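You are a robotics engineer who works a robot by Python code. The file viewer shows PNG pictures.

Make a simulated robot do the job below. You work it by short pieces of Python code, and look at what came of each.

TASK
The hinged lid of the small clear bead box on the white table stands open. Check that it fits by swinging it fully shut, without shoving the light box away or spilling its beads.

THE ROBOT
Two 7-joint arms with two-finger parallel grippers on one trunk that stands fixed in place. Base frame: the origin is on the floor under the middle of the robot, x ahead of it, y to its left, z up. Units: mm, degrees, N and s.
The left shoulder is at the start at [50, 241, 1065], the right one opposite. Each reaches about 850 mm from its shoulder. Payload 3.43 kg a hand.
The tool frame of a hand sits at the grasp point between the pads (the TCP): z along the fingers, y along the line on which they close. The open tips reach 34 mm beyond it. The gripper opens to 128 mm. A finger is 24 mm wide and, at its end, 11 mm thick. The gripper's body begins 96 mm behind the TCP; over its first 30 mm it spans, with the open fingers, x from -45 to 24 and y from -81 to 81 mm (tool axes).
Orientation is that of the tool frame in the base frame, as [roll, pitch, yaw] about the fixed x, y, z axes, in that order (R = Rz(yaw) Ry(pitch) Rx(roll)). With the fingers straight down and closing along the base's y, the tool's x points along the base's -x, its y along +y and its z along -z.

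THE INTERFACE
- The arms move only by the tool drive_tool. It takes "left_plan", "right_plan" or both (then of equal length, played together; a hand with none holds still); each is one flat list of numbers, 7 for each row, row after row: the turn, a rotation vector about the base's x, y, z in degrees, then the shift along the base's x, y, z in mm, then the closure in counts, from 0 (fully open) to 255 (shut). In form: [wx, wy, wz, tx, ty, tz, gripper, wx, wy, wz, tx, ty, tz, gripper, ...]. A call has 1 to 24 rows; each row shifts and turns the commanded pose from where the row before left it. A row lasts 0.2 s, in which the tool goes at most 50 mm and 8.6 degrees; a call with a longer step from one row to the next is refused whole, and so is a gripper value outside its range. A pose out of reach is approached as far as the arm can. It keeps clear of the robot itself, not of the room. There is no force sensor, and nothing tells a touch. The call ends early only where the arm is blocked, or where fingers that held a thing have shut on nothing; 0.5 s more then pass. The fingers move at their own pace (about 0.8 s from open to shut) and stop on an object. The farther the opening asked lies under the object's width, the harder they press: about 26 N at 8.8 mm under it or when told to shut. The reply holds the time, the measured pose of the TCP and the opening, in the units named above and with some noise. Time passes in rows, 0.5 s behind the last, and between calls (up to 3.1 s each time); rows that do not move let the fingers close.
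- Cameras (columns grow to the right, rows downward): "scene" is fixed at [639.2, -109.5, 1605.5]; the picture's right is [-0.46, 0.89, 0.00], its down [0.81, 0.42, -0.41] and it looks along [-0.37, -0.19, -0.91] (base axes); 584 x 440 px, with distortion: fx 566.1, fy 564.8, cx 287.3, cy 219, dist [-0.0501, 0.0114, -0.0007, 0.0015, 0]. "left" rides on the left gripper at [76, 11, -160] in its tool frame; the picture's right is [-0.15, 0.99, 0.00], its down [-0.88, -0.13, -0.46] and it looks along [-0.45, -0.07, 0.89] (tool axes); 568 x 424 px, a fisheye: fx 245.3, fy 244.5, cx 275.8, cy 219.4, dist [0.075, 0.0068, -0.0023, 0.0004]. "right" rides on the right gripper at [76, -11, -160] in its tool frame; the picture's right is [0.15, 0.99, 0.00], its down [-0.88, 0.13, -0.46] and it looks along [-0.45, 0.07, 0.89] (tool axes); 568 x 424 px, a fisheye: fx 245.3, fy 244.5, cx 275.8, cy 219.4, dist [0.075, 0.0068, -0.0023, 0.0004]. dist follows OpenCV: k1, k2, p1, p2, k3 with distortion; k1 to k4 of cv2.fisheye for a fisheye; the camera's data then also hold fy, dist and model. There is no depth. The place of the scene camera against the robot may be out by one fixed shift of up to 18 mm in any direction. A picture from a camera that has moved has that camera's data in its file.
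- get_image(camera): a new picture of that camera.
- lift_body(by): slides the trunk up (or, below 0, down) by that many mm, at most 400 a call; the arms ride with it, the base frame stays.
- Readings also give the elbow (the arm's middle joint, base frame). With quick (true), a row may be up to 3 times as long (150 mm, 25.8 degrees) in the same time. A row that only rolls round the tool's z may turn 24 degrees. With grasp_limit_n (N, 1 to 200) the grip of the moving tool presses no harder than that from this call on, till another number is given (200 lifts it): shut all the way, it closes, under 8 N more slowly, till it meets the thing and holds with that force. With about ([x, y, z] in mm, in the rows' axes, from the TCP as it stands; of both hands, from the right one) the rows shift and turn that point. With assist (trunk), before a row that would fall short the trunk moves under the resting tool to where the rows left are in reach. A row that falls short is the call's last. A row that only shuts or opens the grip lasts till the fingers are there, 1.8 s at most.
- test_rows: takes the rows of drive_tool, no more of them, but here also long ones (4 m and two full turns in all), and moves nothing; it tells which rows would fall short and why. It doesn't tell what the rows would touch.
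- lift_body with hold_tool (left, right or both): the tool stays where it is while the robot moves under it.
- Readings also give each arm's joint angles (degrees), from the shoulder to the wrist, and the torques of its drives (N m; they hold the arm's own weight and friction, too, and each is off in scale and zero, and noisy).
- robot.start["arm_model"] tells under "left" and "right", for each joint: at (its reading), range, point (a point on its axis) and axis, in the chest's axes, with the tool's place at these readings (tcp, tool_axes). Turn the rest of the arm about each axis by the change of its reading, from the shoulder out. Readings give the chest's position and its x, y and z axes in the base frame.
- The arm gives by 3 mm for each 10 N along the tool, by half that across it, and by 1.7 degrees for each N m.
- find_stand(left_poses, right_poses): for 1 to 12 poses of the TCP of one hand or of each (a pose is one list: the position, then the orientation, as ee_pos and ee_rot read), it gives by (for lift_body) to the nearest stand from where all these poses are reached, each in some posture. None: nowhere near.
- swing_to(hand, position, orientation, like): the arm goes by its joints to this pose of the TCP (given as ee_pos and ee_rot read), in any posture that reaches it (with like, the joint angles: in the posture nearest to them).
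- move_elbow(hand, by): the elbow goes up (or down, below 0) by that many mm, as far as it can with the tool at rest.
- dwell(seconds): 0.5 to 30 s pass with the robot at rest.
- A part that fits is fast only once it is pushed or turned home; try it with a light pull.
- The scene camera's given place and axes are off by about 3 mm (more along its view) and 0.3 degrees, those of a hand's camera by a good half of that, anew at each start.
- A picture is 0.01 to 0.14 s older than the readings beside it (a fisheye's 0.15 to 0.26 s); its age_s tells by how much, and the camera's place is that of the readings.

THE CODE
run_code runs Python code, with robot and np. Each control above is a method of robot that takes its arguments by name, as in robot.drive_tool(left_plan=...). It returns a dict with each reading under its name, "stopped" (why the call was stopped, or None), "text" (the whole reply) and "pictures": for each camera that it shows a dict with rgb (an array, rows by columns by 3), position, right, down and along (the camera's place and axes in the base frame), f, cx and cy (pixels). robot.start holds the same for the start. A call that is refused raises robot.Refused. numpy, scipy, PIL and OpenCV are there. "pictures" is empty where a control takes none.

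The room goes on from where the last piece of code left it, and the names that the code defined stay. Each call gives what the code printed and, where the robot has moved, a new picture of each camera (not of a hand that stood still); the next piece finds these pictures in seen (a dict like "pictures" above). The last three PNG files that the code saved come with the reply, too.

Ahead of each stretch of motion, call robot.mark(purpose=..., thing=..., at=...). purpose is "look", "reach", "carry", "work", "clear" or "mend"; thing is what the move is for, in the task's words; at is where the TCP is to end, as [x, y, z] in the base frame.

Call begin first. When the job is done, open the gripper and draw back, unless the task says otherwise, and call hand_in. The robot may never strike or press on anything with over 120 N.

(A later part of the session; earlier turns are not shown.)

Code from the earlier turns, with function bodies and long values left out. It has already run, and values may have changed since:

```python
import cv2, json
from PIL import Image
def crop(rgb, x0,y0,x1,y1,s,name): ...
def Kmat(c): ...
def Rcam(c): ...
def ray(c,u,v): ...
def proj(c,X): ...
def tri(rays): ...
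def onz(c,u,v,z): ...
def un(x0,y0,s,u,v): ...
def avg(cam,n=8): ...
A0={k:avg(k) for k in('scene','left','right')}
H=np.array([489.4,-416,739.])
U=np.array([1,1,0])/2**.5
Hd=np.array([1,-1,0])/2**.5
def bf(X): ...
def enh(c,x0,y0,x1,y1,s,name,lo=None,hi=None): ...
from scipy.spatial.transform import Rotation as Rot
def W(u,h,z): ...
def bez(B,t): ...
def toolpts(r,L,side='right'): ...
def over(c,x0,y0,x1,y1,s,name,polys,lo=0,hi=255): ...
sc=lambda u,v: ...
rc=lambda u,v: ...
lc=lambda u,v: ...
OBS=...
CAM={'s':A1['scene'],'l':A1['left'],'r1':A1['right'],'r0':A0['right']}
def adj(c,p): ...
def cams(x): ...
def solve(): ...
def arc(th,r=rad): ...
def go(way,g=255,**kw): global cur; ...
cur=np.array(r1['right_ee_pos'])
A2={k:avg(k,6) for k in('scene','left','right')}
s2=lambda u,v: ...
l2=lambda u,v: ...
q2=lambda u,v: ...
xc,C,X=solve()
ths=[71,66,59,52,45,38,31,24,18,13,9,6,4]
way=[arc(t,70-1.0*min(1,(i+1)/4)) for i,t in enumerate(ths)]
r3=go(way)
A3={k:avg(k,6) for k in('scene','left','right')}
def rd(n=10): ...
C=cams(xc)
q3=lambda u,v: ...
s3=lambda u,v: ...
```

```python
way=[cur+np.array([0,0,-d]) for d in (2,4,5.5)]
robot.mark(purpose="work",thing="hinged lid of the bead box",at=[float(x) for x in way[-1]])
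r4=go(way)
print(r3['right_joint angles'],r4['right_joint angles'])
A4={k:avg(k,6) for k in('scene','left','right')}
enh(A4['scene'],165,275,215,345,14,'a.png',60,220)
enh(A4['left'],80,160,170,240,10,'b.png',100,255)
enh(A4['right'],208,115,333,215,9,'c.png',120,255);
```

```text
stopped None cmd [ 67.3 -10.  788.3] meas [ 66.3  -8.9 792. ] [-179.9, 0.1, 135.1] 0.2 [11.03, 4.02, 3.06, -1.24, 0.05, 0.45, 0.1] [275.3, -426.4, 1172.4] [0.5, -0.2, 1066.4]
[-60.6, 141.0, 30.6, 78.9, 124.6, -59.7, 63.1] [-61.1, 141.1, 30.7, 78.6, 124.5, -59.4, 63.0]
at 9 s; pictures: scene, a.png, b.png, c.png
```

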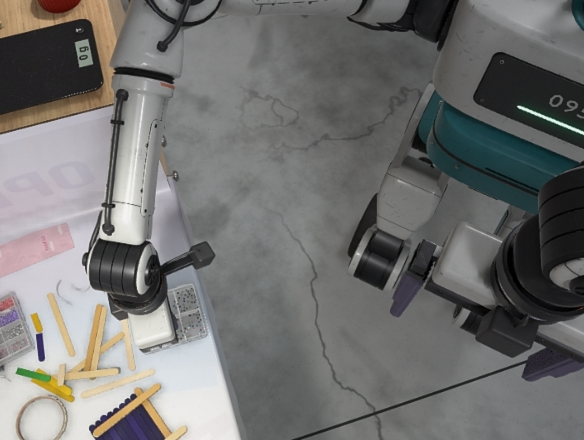

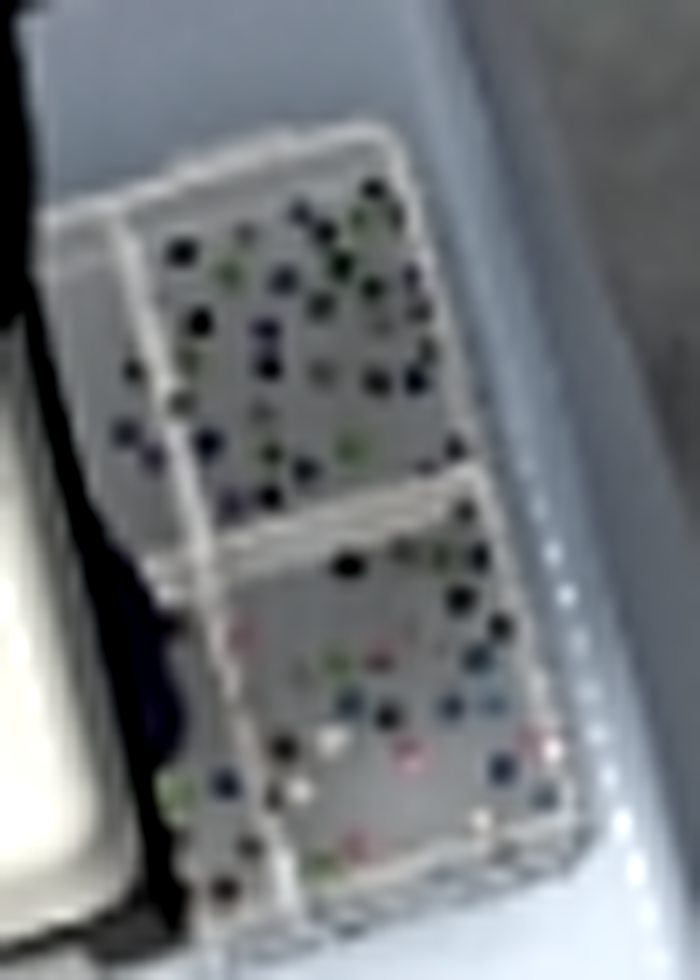

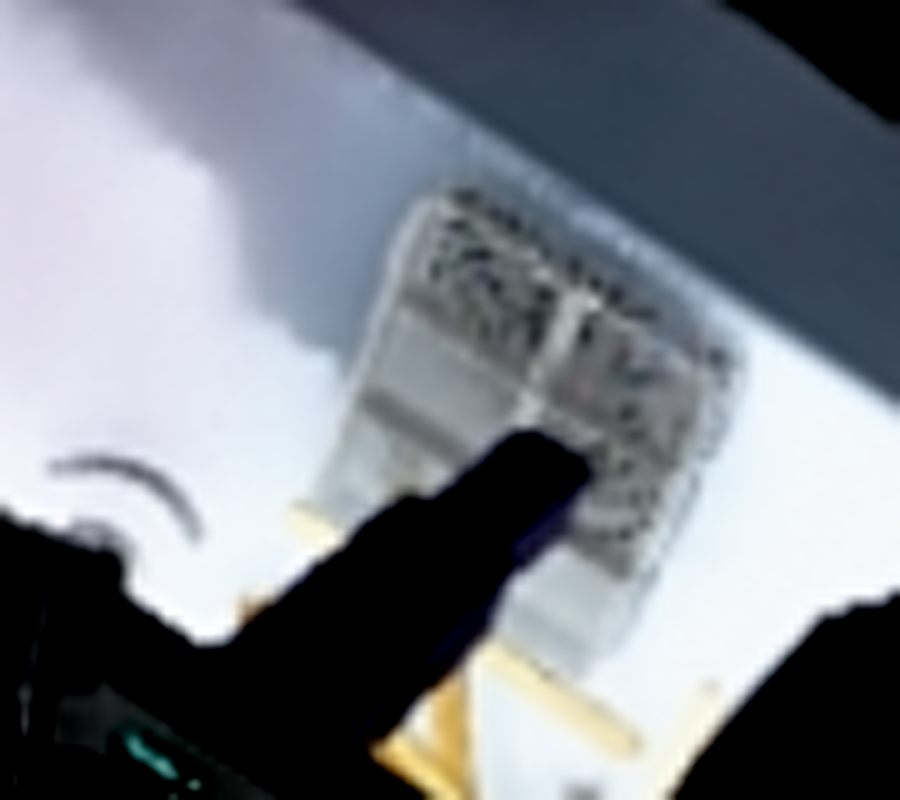

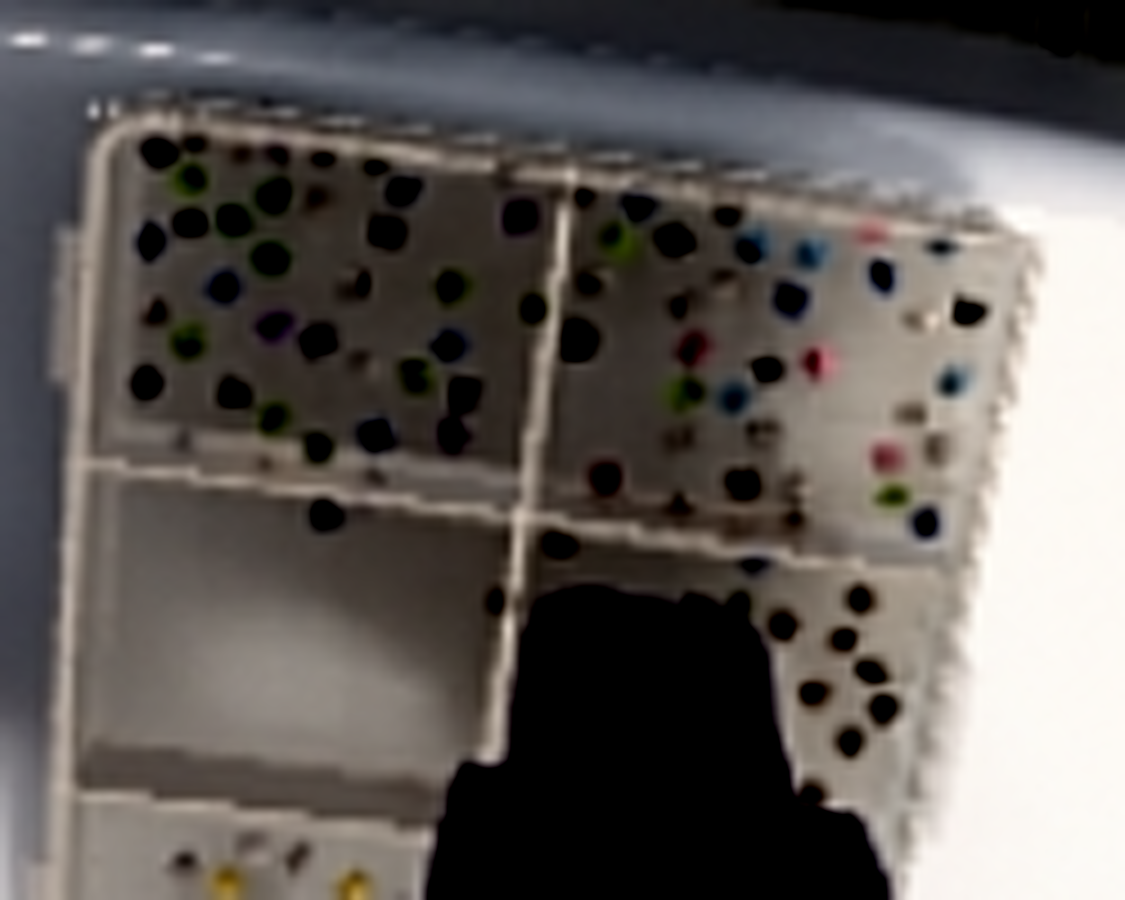

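```python
M=robot.start['arm_model']['right']
def fk(q):
    Pn=np.array(M['point'],float);Ax=np.array(M['axis'],float);t=np.array(M['tcp'],float)+np.array([0,0,-34.])
    for i in range(7):
        R=Rot.from_rotvec(Ax[i]*np.radians(q[i]-M['at'][i])).as_matrix()
        Pn[i+1:]=(Pn[i+1:]-Pn[i])@R.T+Pn[i];Ax[i+1:]=Ax[i+1:]@R.T;t=R@(t-Pn[i])+Pn[i]
    return t,np.cross(Ax,t-Pn)/1000
t,J=fk(r4['right_joint angles'])
dt=np.array(r4['right_joint torques'])-r3['right_joint torques']
F=np.linalg.lstsq(J,dt,rcond=None)[0];print(t+r4['chest position'],F,(J@F-dt).round(2).tolist())
CAM['r4']=A4['right'];CAM['l4']=A4['left'];C=cams(xc)
for n,(a,b) in {'lid hinge corner':((92,105),(392,115)),'lid front corner':((1042,235),(575,822)),'divB':((80,462),(115,208)),'divF':((968,578),(293,897)),'cross':((523,518),(205,550)),'divN':((568,178),(480,465)),'b1':((147,382),(182,252)),'b5':((767,369),(388,716))}.items():
    Xp,e=tri([ray(C['r4'],*un(208,115,9,*a)),ray(C['s'],*un(165,275,14,*b))]);print(n,bf(Xp),np.round(e,1),bf(onz(C['r4'],*un(208,115,9,*a),757)),bf(onz(C['s'],*un(165,275,14,*b),757)))
def rect(c,z,name=None,lo=60,hi=255,s=6):
    us=np.arange(-10,120,1/s);hs=np.arange(-85,60,1/s);uu,hh=np.meshgrid(us,hs)
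    Xs=np.array([H[0],H[1],z])+uu.reshape(-1,1)*U+hh.reshape(-1,1)*Hd
    q=proj(c,Xs).reshape(*uu.shape,2).astype(np.float32)
    im=cv2.remap(c['rgbf'],q[...,0],q[...,1],cv2.INTER_CUBIC)
    return np.clip((im-lo)/(hi-lo)*255,0,255).astype(np.uint8)
Image.fromarray(np.hstack([rect(C['s'],757,s=4,hi=220),rect(C['l4'],757,s=4,lo=120),rect(C['r4'],757,s=4,lo=120)])).save('a.png')
```

```text
[ 530.6 -362.7  757.3] [ 1.1  0.5 -6.7] [-0.08, 0.23, -0.01, -0.16, 0.02, -0.19, 0.03]
lid hinge corner [  5.6 -58.4 735.1] [0.7 0.7] [ 10.2 -60.3 757. ] [ 13.8 -60.6 757. ]
lid front corner [ 96.5 -60.3 748.7] [0. 0.] [ 94.7 -61.3 757. ] [ 98.7 -60.9 757. ]
divB [ 11.1 -26.2 748.8] [1.5 1.5] [ 11.6 -27.5 757. ] [ 15.4 -28.1 757. ]
divF [ 96.1 -28.1 752. ] [0.9 0.9] [ 94.8 -28.6 757. ] [ 97.7 -29.5 757. ]
cross [ 53.7 -26.9 748.9] [1.5 1.5] [ 53.  -27.8 757. ] [ 57. -29. 757.]
divN [ 52.7 -58.8 745.3] [0.9 0.9] [ 52.6 -59.3 757. ] [ 56.5 -60.5 757. ]
b1 [ 13.8 -31.1 734.1] [1.1 1.1] [ 17.3 -35.8 757. ] [ 22.6 -34.2 757. ]
b5 [ 75.  -41.5 735.7] [0.7 0.7] [ 72.7 -45.1 757. ] [ 81.2 -44.1 757. ]
at 9 s; pictures: a.png
```

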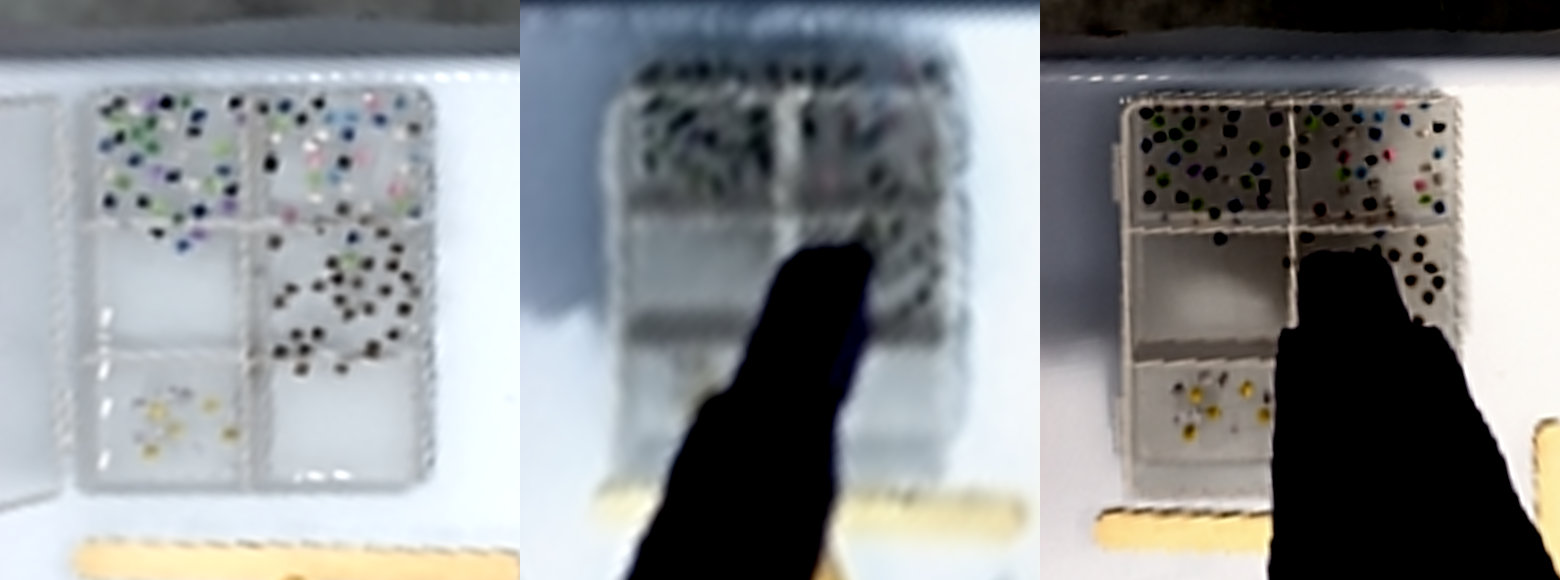

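```python
Bc=[cur.copy(),W(67,-10,850),W(60,-50,875),W(52,-130,875)]
N=9; ts=[(1-np.cos(np.pi*i/N))/2 for i in range(1,N+1)]
way=[bez(Bc,t) for t in ts]
robot.mark(purpose="clear",thing="hinged lid of the bead box",at=[float(x) for x in way[-1]])
r5=go(way,g=[255,255,255,0,0,0,0,0,0])
A5={k:avg(k,8) for k in('scene','left','right')}
enh(A5['scene'],110,260,225,370,8,'a.png',90,235)
enh(A5['left'],90,160,170,240,11,'b.png',130,255)
enh(A5['right'],215,195,345,295,8,'c.png',130,255);
```

```text
stopped None cmd [  52. -130.  875.] meas [  51.  -128.1  875. ] [-179.9, 0.1, 135.0] 128.2 [10.04, 4.29, 4.77, -2.53, 0.13, -0.19, 0.01] [211.3, -447.5, 1232.4] [0.0, -0.1, 1064.8]
at 12 s; pictures: scene, right, a.png, b.png, c.png
```

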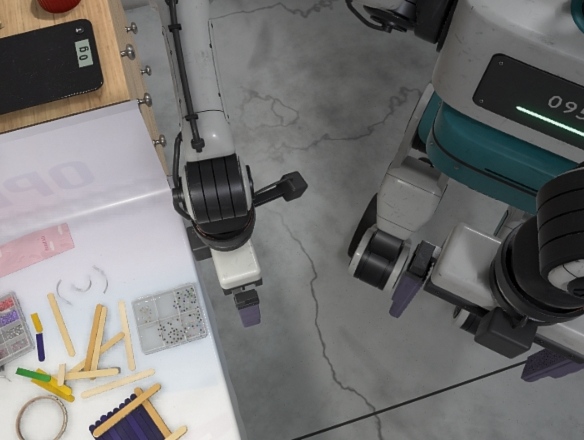

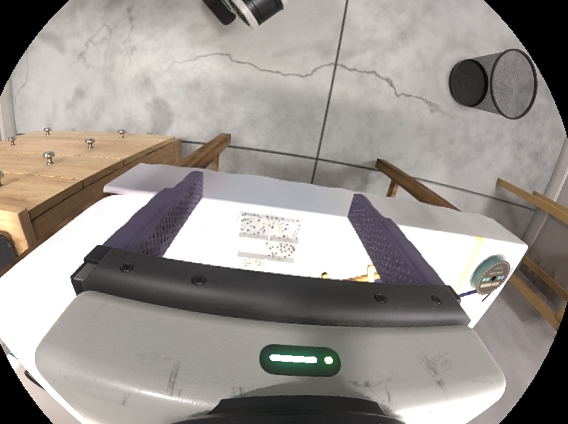

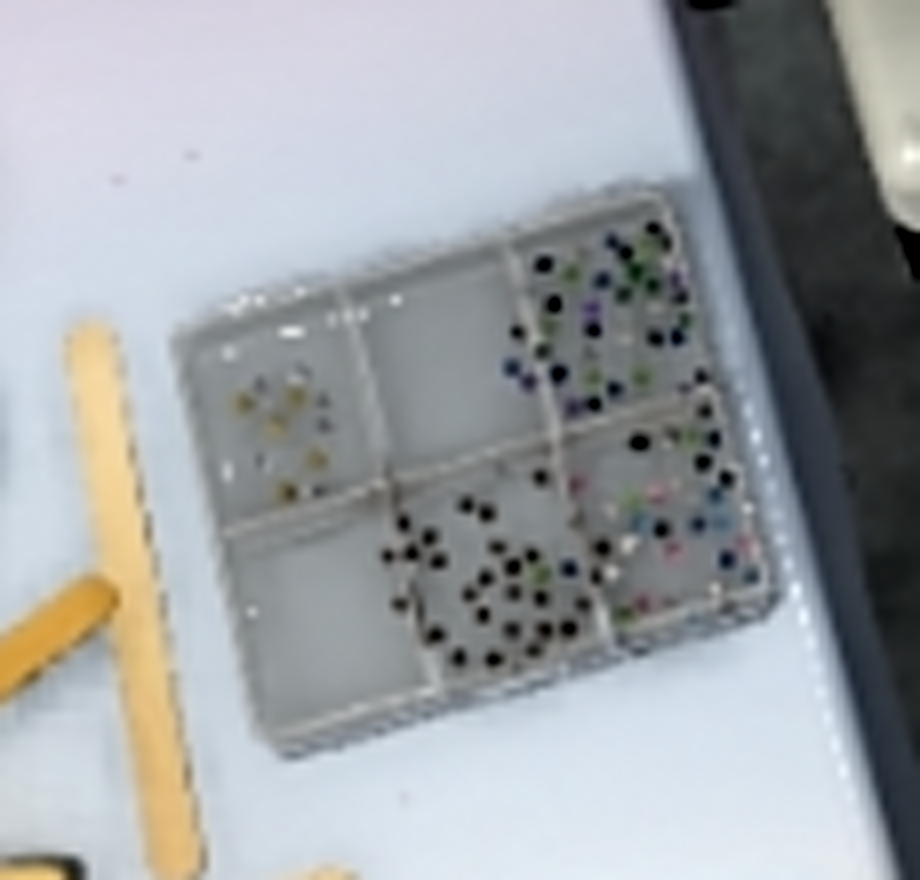

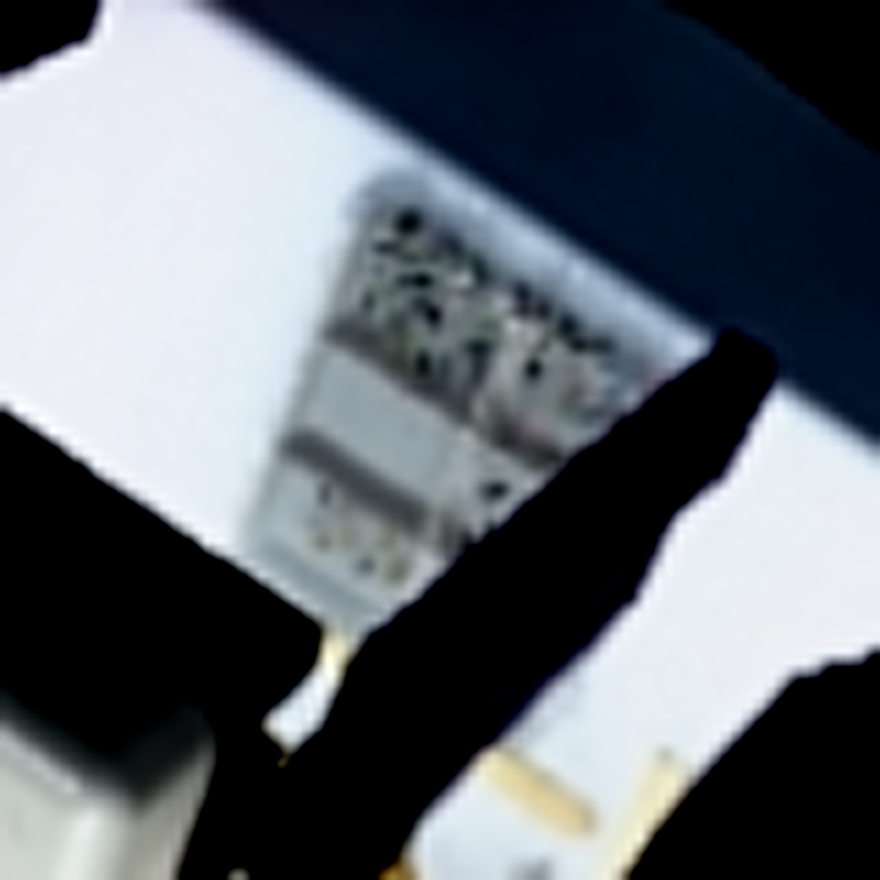

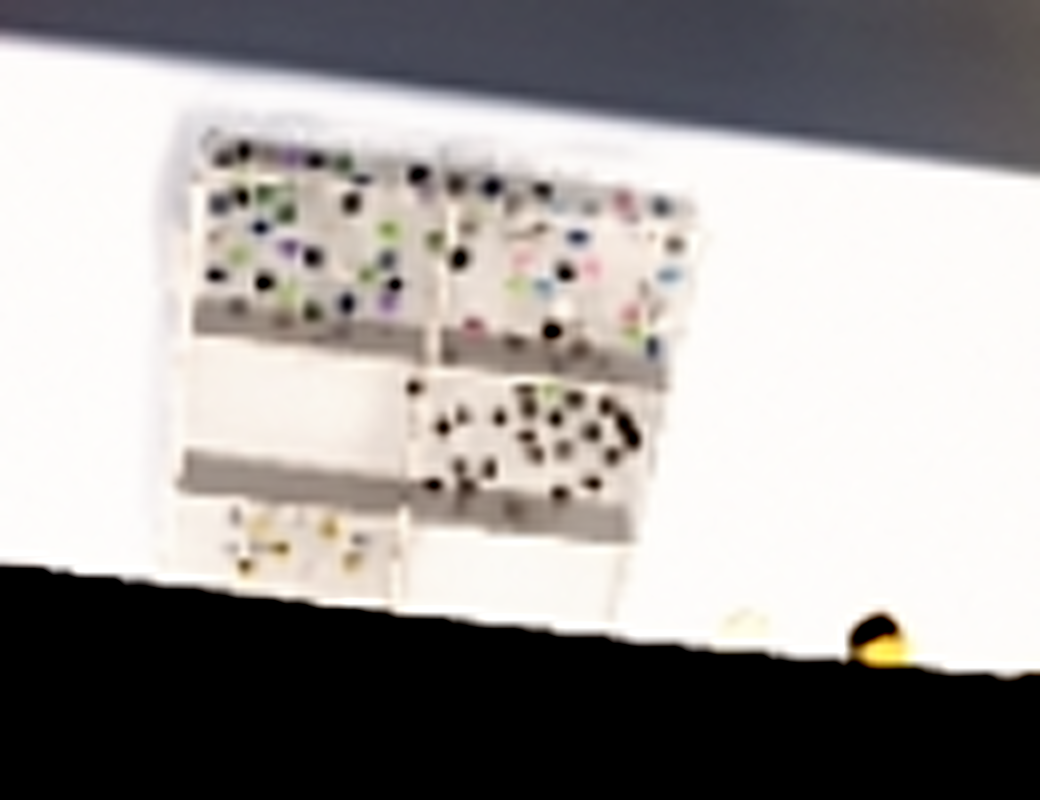

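```python
CAM['r5']=A5['right'];CAM['s5']=A5['scene'];CAM['s4']=A4['scene'];C=cams(xc)
Image.fromarray(np.hstack([rect(C['s'],757,s=4,lo=100,hi=230),rect(C['s4'],757,s=4,lo=80,hi=230),rect(C['s5'],757,s=4,lo=100,hi=230)])).save('a.png')
Image.fromarray(rect(C['r5'],757,s=7,lo=200,hi=256)).save('b.png')
for a,b in [((320,615),(244,403)),((621,479),(544,264)),((737,742),(661,529)),((569,872),(494,659))]:
    print(bf(onz(C['s'],*un(110,260,8,*b),739))-bf(onz(C['s'],*un(100,230,8,*a),739)))
d=np.abs(A5['scene']['rgbf']*A0['scene']['rgbf'][380:,:200].mean()/A5['scene']['rgbf'][380:,:200].mean()-A0['scene']['rgbf'])[:,:300]
Image.fromarray(cv2.resize(np.clip(d*5,0,255).astype(np.uint8),None,fx=2,fy=2)).save('c.png')
```

```text
[5.9 0.4 0. ]
[5.3 0.6 0. ]
[5.5 0.5 0. ]
[5.5 0.2 0. ]
at 12 s; pictures: a.png, b.png, c.png
```

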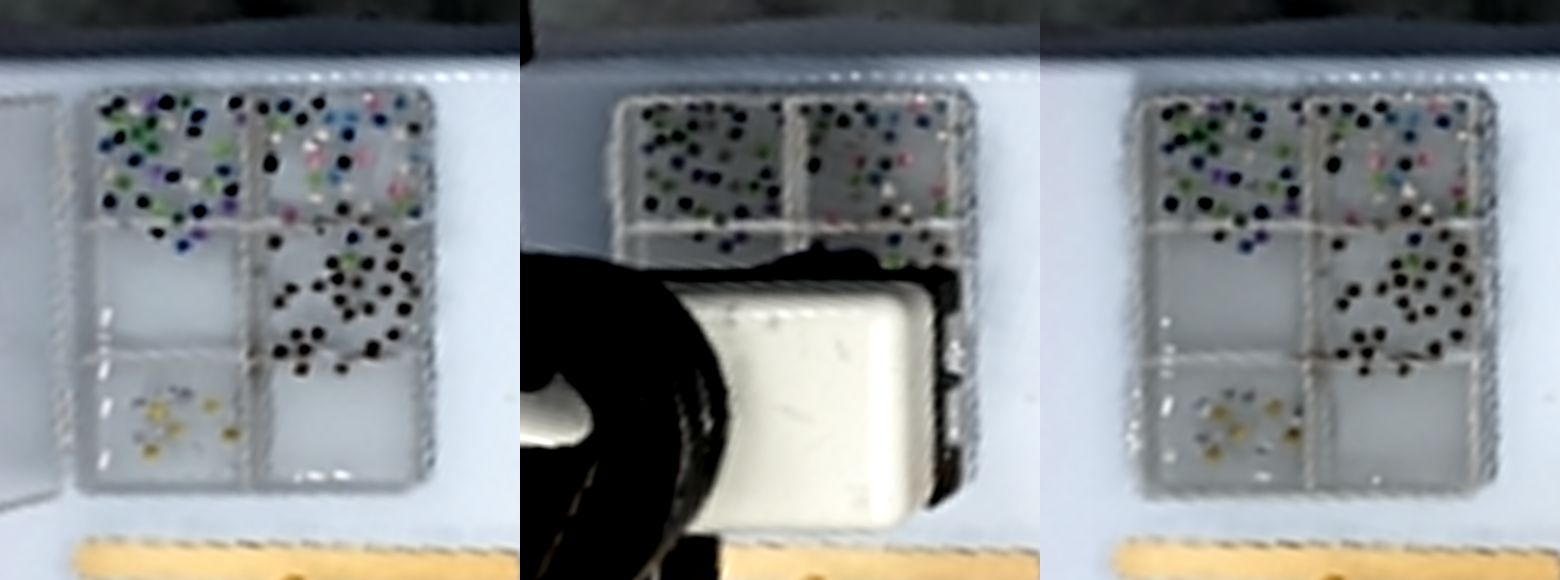

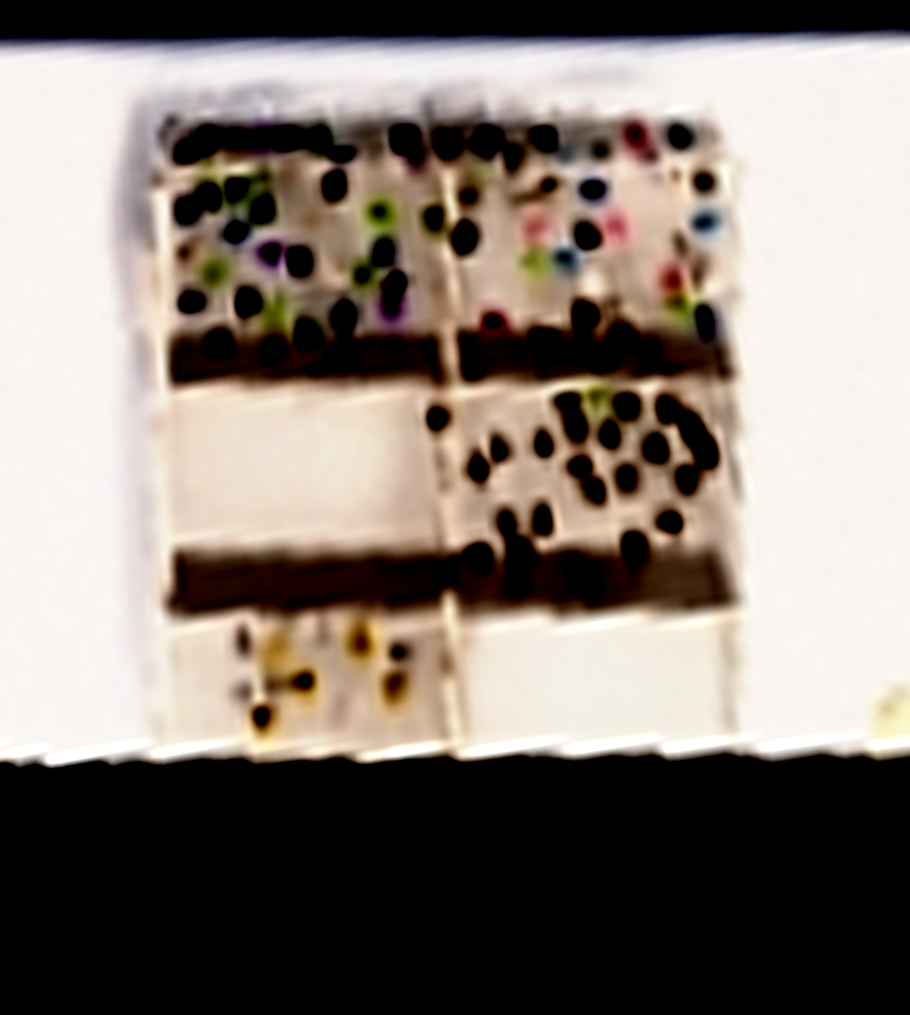

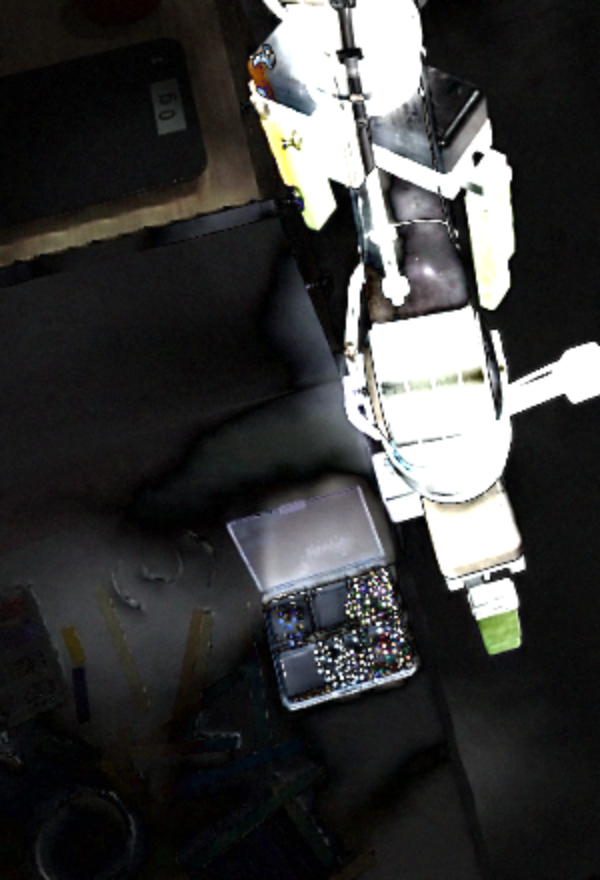

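Request:
hand_in()

```text
Handed in.
```

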